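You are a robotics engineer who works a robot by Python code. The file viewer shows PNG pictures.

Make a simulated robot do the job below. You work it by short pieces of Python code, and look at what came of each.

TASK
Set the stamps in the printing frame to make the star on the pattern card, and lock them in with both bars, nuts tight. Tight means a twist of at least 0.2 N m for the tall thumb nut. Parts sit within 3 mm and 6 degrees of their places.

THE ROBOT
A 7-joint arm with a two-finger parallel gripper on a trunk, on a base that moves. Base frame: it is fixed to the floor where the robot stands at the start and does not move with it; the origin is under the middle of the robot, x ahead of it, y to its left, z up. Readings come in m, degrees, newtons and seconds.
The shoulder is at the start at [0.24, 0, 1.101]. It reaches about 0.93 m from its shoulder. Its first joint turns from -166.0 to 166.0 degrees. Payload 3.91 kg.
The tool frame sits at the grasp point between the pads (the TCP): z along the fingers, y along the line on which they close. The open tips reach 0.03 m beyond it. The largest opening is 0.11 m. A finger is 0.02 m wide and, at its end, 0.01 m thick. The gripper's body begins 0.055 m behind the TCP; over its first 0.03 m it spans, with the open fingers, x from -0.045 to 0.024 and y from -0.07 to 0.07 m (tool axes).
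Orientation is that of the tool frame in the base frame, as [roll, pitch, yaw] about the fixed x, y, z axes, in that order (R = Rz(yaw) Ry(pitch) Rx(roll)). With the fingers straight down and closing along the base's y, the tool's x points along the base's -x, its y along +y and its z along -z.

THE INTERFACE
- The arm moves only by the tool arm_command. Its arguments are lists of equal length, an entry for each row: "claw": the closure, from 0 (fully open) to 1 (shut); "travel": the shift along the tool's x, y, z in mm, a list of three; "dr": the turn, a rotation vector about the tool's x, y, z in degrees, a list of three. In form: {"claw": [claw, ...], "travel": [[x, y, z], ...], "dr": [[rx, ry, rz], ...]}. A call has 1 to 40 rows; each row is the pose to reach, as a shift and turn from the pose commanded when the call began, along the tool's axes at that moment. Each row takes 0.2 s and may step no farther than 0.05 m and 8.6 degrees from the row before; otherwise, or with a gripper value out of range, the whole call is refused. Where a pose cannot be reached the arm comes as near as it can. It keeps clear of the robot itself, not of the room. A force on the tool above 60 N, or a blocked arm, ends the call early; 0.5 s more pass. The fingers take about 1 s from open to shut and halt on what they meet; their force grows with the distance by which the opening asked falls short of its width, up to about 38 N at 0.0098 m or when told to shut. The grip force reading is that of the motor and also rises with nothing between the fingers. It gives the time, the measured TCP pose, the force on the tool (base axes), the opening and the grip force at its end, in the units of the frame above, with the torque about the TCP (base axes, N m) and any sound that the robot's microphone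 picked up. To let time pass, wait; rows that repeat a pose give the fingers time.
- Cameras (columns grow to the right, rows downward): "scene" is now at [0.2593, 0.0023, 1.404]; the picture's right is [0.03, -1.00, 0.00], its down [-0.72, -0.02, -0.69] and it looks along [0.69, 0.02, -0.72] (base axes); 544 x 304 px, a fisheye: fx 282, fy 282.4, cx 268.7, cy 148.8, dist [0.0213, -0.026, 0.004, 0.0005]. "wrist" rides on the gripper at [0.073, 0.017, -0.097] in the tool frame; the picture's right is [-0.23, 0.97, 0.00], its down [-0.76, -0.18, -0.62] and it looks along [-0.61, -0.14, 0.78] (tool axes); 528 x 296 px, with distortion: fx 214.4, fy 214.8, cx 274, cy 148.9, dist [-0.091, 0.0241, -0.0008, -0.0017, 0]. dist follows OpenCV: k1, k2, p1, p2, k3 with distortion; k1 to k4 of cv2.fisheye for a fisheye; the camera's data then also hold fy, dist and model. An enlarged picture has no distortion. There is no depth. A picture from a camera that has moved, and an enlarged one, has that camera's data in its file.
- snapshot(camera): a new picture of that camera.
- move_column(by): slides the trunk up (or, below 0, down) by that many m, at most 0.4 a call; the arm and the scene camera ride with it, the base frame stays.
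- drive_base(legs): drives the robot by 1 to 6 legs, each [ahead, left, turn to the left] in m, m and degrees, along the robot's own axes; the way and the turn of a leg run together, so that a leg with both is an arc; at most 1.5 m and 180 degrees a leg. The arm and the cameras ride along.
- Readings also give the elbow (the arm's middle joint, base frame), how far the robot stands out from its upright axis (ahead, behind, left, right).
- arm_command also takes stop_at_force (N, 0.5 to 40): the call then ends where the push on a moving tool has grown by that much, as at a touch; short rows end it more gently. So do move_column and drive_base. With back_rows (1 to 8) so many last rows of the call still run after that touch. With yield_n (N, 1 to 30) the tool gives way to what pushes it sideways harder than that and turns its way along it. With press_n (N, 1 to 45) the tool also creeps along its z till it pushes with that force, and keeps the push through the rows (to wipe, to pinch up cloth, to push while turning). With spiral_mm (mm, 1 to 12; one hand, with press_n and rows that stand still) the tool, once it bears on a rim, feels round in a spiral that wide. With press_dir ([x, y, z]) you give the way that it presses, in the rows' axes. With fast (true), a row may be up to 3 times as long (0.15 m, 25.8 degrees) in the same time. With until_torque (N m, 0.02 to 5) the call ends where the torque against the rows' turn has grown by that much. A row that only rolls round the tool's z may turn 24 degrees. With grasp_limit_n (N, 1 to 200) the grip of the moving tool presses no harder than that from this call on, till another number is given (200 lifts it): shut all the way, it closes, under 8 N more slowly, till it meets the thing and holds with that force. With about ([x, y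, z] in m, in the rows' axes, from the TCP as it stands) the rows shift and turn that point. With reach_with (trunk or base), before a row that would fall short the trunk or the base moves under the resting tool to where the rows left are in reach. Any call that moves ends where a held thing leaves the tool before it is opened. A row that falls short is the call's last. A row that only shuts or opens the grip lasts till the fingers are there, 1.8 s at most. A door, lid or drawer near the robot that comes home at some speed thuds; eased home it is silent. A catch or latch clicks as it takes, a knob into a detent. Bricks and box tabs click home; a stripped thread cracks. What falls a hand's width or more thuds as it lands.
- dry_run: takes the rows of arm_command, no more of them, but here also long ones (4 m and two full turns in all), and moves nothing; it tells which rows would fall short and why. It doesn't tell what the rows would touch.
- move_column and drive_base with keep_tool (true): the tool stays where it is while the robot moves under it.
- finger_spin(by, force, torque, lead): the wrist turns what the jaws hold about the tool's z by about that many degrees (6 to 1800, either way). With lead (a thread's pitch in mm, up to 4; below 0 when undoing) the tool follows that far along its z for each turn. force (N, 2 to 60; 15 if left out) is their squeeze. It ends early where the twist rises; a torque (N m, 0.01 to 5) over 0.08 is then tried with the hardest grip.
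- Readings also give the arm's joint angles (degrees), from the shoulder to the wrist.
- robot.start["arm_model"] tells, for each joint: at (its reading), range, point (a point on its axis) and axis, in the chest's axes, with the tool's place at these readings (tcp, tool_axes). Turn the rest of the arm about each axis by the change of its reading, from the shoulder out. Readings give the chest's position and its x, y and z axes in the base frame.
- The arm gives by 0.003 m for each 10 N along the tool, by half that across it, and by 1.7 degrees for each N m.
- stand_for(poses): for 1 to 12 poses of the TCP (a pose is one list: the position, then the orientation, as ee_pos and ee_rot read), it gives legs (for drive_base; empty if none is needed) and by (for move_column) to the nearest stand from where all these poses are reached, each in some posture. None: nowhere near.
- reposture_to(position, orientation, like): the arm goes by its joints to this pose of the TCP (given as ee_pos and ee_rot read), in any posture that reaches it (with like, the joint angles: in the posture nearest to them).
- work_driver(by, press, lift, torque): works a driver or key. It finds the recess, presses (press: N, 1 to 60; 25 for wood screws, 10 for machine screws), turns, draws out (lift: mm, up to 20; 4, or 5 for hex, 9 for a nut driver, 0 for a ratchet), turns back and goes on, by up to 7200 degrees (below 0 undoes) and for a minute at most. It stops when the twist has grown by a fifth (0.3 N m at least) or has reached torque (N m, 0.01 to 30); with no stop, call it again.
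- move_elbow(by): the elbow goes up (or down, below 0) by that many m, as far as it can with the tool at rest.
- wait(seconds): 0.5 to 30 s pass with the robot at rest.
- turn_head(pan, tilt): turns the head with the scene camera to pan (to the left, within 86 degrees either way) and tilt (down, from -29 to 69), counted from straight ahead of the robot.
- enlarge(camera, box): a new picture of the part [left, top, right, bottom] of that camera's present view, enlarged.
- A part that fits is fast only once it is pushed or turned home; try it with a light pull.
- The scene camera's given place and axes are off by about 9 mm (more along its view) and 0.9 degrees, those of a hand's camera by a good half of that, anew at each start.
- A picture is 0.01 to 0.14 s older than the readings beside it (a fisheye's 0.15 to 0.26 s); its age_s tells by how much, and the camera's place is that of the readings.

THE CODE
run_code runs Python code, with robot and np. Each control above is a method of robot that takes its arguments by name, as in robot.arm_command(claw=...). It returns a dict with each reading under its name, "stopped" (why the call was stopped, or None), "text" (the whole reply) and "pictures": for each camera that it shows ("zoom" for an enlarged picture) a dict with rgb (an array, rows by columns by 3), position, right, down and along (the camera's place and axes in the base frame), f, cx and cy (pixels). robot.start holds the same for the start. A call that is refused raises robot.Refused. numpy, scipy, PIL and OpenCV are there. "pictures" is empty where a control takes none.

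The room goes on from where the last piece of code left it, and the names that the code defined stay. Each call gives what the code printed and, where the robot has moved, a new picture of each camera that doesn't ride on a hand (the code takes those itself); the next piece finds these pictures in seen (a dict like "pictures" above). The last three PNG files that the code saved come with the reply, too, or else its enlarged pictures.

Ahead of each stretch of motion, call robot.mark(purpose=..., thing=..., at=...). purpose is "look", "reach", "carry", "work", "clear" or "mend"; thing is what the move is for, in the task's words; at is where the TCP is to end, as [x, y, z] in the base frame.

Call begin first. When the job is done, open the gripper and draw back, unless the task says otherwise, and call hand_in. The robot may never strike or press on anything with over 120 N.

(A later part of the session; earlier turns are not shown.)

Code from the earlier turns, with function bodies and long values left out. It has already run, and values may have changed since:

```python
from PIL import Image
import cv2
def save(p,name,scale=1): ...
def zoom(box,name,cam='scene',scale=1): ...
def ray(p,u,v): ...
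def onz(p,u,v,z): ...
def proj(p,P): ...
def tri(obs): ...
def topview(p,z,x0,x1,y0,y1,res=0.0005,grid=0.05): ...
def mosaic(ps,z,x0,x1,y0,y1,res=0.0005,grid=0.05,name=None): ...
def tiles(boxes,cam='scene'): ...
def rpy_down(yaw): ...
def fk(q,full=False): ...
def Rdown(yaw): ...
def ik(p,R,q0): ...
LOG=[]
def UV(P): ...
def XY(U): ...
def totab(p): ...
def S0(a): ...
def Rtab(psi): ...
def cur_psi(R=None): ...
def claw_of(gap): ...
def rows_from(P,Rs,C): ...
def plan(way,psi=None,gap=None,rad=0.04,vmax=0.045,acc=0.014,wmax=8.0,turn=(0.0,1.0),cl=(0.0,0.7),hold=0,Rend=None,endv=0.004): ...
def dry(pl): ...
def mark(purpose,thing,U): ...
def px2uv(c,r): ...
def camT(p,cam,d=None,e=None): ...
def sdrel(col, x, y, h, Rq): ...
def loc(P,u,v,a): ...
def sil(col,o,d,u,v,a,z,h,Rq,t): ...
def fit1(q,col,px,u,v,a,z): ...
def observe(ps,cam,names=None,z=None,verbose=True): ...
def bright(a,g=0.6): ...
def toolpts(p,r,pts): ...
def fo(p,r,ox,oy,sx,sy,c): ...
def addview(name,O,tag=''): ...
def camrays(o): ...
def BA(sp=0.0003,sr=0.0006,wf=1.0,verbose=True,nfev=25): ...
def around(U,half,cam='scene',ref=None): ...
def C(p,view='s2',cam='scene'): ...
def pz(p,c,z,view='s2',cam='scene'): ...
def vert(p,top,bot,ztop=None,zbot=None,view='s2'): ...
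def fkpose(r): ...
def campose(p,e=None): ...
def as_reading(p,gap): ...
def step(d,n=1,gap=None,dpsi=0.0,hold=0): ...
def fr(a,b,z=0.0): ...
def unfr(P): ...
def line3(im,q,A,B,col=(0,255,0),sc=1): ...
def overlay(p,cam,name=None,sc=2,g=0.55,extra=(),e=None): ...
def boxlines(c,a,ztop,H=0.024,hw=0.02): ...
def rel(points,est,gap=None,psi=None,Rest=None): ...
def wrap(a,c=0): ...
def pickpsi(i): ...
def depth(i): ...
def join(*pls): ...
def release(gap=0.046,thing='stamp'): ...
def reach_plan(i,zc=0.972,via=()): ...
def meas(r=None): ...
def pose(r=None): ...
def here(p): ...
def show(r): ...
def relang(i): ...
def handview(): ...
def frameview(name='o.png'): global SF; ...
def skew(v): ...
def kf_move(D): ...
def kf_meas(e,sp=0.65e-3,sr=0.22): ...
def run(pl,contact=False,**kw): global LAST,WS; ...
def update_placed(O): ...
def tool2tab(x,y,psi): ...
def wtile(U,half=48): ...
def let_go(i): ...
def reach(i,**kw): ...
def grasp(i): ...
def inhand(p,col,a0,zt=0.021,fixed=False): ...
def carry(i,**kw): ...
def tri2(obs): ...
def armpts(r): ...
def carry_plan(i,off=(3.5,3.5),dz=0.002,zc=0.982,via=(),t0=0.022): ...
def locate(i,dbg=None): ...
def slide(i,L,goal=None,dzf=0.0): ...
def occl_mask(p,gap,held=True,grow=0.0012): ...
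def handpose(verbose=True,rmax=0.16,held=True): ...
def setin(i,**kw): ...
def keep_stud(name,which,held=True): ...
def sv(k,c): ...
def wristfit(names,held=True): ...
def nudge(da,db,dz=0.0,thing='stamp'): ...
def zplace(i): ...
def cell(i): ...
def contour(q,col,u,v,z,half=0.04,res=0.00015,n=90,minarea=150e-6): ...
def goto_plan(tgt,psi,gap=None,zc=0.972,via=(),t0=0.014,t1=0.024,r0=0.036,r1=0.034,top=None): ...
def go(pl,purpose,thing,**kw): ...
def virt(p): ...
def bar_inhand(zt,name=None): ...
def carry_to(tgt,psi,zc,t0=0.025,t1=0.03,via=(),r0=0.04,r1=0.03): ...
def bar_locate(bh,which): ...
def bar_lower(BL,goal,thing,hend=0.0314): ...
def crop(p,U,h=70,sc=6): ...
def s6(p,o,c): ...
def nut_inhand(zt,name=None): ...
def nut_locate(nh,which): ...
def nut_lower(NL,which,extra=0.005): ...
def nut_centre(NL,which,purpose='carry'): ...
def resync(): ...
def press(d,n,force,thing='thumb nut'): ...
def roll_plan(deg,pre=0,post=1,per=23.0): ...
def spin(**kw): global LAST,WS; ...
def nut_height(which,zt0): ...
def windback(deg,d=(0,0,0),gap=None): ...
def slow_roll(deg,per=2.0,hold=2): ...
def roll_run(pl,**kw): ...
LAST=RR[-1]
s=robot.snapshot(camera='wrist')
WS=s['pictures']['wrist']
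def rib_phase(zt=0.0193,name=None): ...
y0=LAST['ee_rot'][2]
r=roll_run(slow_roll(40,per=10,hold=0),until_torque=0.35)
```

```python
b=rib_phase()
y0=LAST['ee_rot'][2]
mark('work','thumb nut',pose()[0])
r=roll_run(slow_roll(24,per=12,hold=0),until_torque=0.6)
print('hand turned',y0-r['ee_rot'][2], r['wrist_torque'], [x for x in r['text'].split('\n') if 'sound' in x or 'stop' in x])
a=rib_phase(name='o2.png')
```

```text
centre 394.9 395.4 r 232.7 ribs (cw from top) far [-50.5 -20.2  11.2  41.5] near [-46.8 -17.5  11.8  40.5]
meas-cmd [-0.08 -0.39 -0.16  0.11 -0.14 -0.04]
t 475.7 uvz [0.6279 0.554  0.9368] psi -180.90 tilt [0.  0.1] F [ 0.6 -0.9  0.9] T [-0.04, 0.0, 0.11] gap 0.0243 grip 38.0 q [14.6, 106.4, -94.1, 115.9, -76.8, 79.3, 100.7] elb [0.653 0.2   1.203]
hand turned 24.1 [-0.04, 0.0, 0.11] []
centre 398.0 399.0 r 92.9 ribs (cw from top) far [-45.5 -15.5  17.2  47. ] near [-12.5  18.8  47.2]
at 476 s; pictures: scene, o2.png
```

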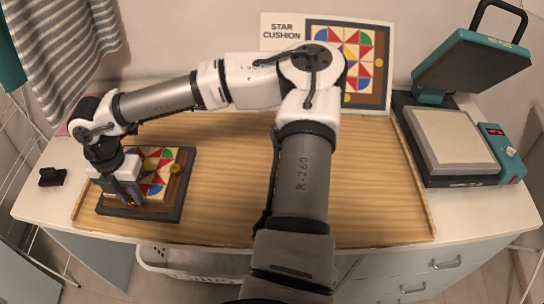

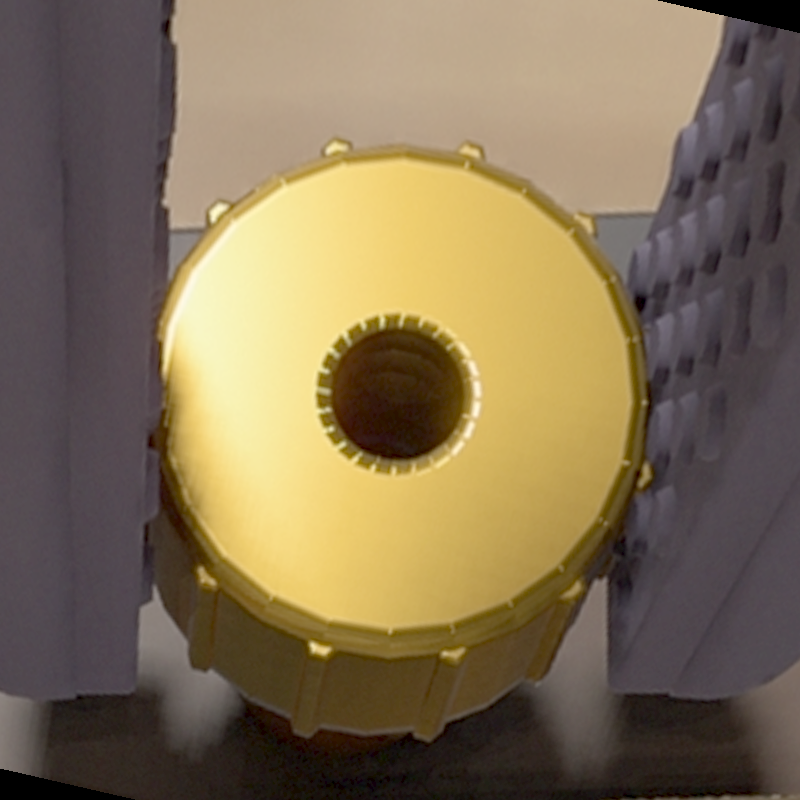

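```python
p0,_=pose(); tgt=np.array([0.70,0.28,1.06])
mark('clear','thumb nut',tgt)
r=run(step([0,0,0],gap=0.045),contact=True)
assert r['finger_gap']>0.038, r['finger_gap']
pl=plan([[p0[0],p0[1],1.02],tgt],psi=cur_psi(),gap=0.11,rad=0.05,cl=(0.15,0.7))
r=go(pl,'clear','thumb nut')
print(r['text'][:600])
```

```text
meas-cmd [-0.1  -0.27 -0.11  0.12 -0.14 -0.1 ]
t 476.4 uvz [0.6279 0.5541 0.9369] psi -181.00 tilt [0.  0.1] F [-0.1 -0.5 -0.1] T [-0.03, -0.01, -0.01] gap 0.0455 grip 0.1 q [14.6, 106.4, -94.1, 115.9, -76.8, 79.2, 100.7] elb [0.653 0.2   1.203]
   >> mean force: [-0.1, -0.62, -0.08]
meas-cmd [-1.23 -1.79  0.38  0.35  0.01 -0.06]
t 479.0 uvz [0.6984 0.2786 1.061 ] psi -180.90 tilt [0.  0.3] F [-1.1 -0.4  0.7] T [0.0, 0.03, 0.01] gap 0.11 grip 0.0 q [59.0, 103.6, -71.4, 119.8, -68.6, 98.5, 65.9] elb [ 0.517 -0.029  1.199]
clock: 479.0
ee_pos: [0.7411, 0.1273, 1.061]
ee_rot: [-179.7, 0.0, -12.9]
ft_force: [-1.2, -0.2, 0.7]
wrist_torque: [0.0, 0.03, 0.01]
finger_gap: 0.11
grip_force: 0.0
joint angles: [59.0, 103.6, -71.4, 119.8, -68.6, 98.5, 65.9]
elbow: [0.4994, -0.1359, 1.1993]
joints allow a turn about the tool's z of: [110.0, -240.0]
trunk travel left (down, up): [-0.617, 0.066]
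robot x, y, heading: [0.1209, 0.2293, -11.8]
stands out: [0.729, 0.34, 0.34, 0.345]
chest position: [0.2574, 0.2002, 1.1024]
chest axes: [[0.9793, -0.2026, 0.0004], [0.2026, 0.9793, 0.0], [-0.0004, 0.0, 1.0]]
head pan, tilt: [1.4, 46.
at 479 s; pictures: scene
```

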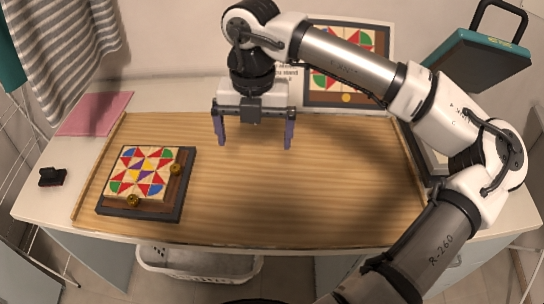

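```python
frameview('o.png')
z=robot.enlarge(camera='scene',box=[85,135,205,230])['pictures']['zoom']; save(z,'o1.png',2)
print([ (i,[x for x in l['text'].split('\n') if 'sound' in x or 'heard' in x]) for i,l in enumerate(LOG) if 'sound' in l['text'] or 'heard' in l['text']])
```

```text
R1 frame pos [ 59.36 140.8 ] angle 0.09 res 0.05 1.00
Y1 frame pos [99.65 59.11] angle -0.71 res 0.11 1.00
B1 frame pos [140.15 139.62] angle -0.16 res 0.08 1.00
G1 frame pos [139.41  18.58] angle -0.28 res 0.06 1.00
G2 frame pos [ 19.05 140.41] angle -0.17 res 0.04 1.00
R2 frame pos [99.19 18.79] angle 0.17 res 0.05 1.00
P1 frame pos [59.48 59.01] angle 0.04 res 0.04 1.00
P2 frame pos [99.35 99.54] angle 0.04 res 0.15 1.00
Y2 frame pos [59.26 99.  ] angle 0.35 res 0.21 0.97
R3 frame pos [140.06  58.96] angle -0.27 res 0.18 1.00
R4 frame pos [18.9  59.79] angle 0.08 res 0.07 1.00
R5 frame pos [ 18.89 100.18] angle -0.13 res 0.05 1.00
R6 frame pos [ 99.57 139.89] angle -0.70 res 0.08 1.00
R7 frame pos [58.99 18.88] angle 0.22 res 0.06 1.00
B2 frame pos [19.   19.36] angle 0.31 res 0.05 1.00
R8 frame pos [139.49  99.23] angle -0.06 res 0.13 1.00
[]
at 479 s; pictures: o.png, o1.png
```

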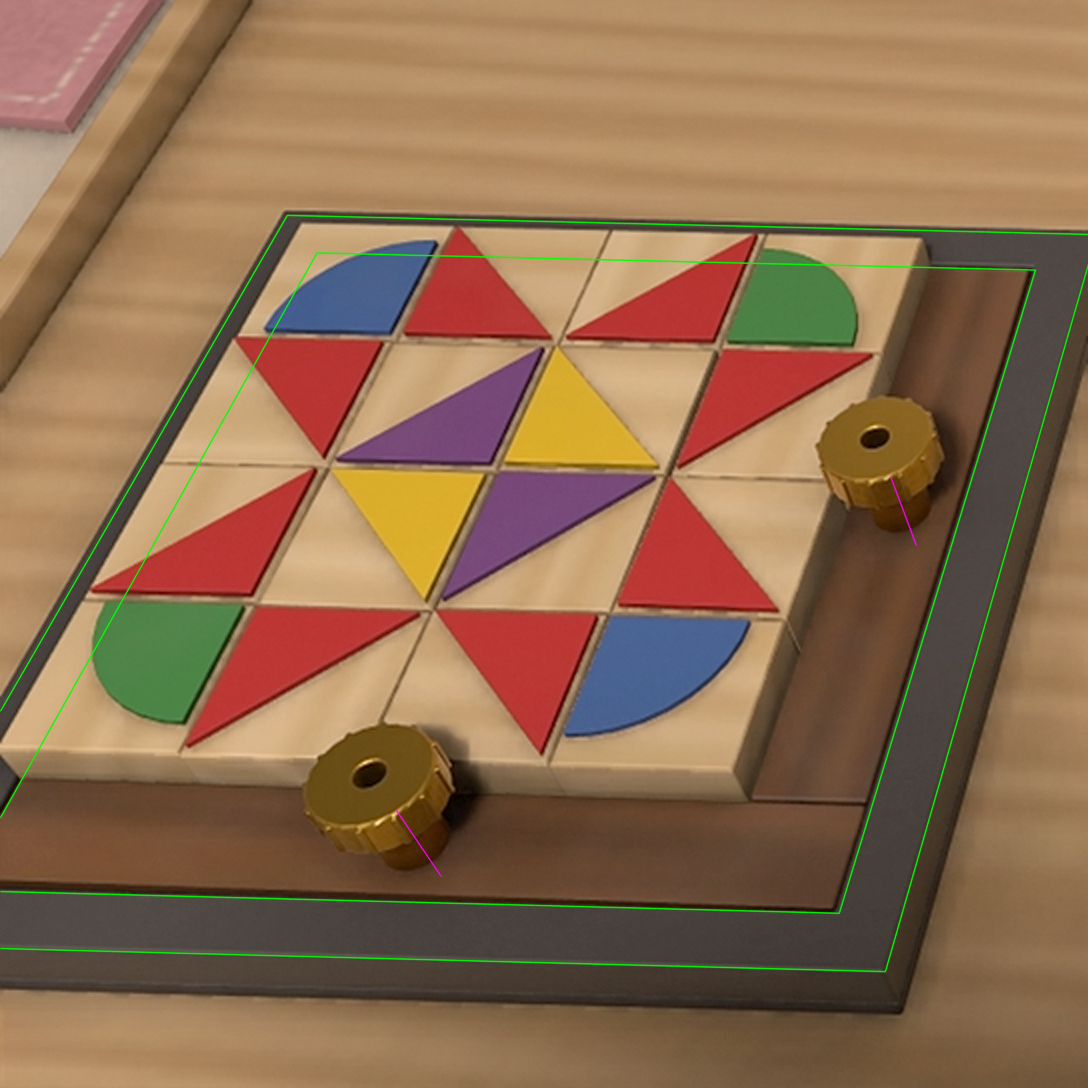

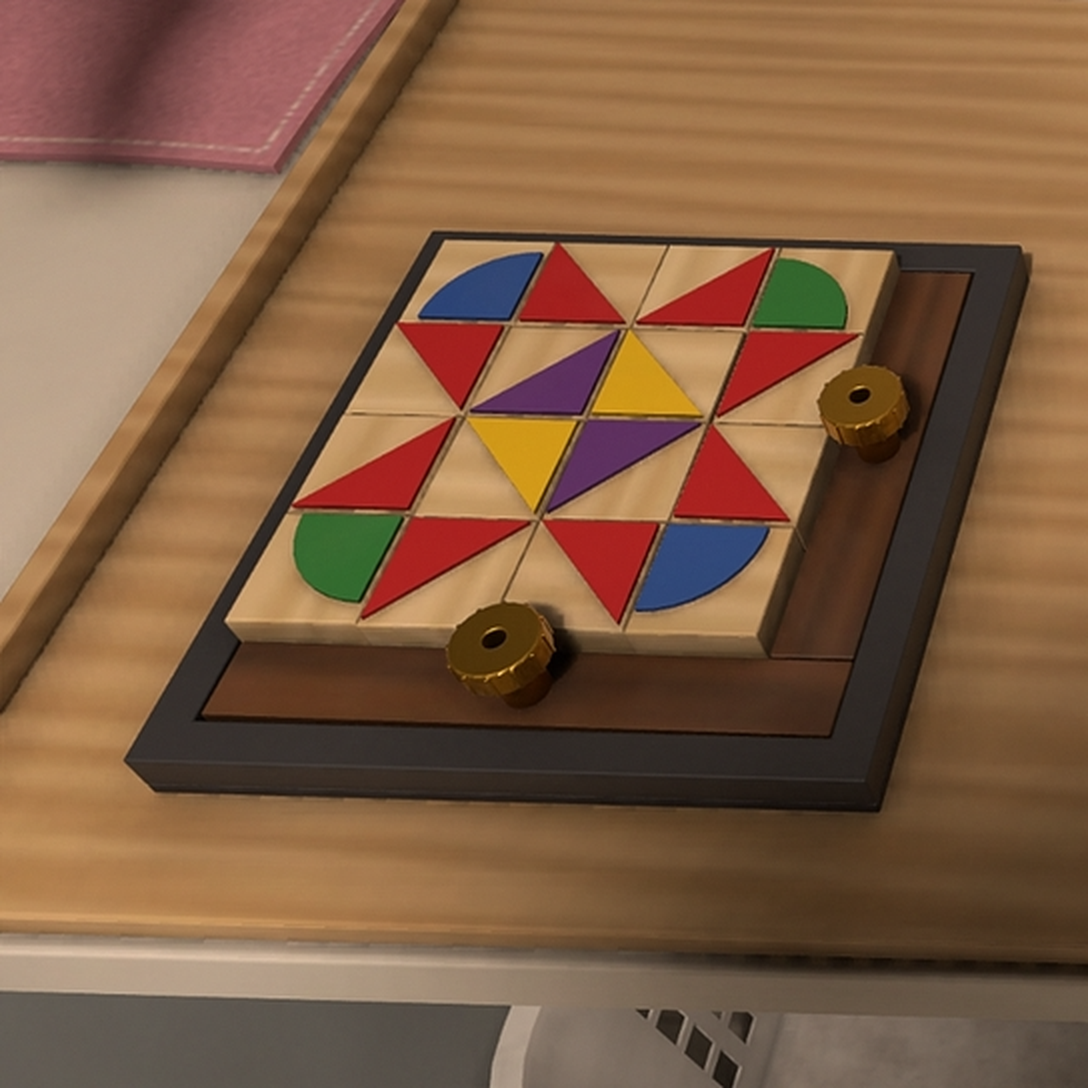

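Request:
hand_in()

```text
Handed in.
```

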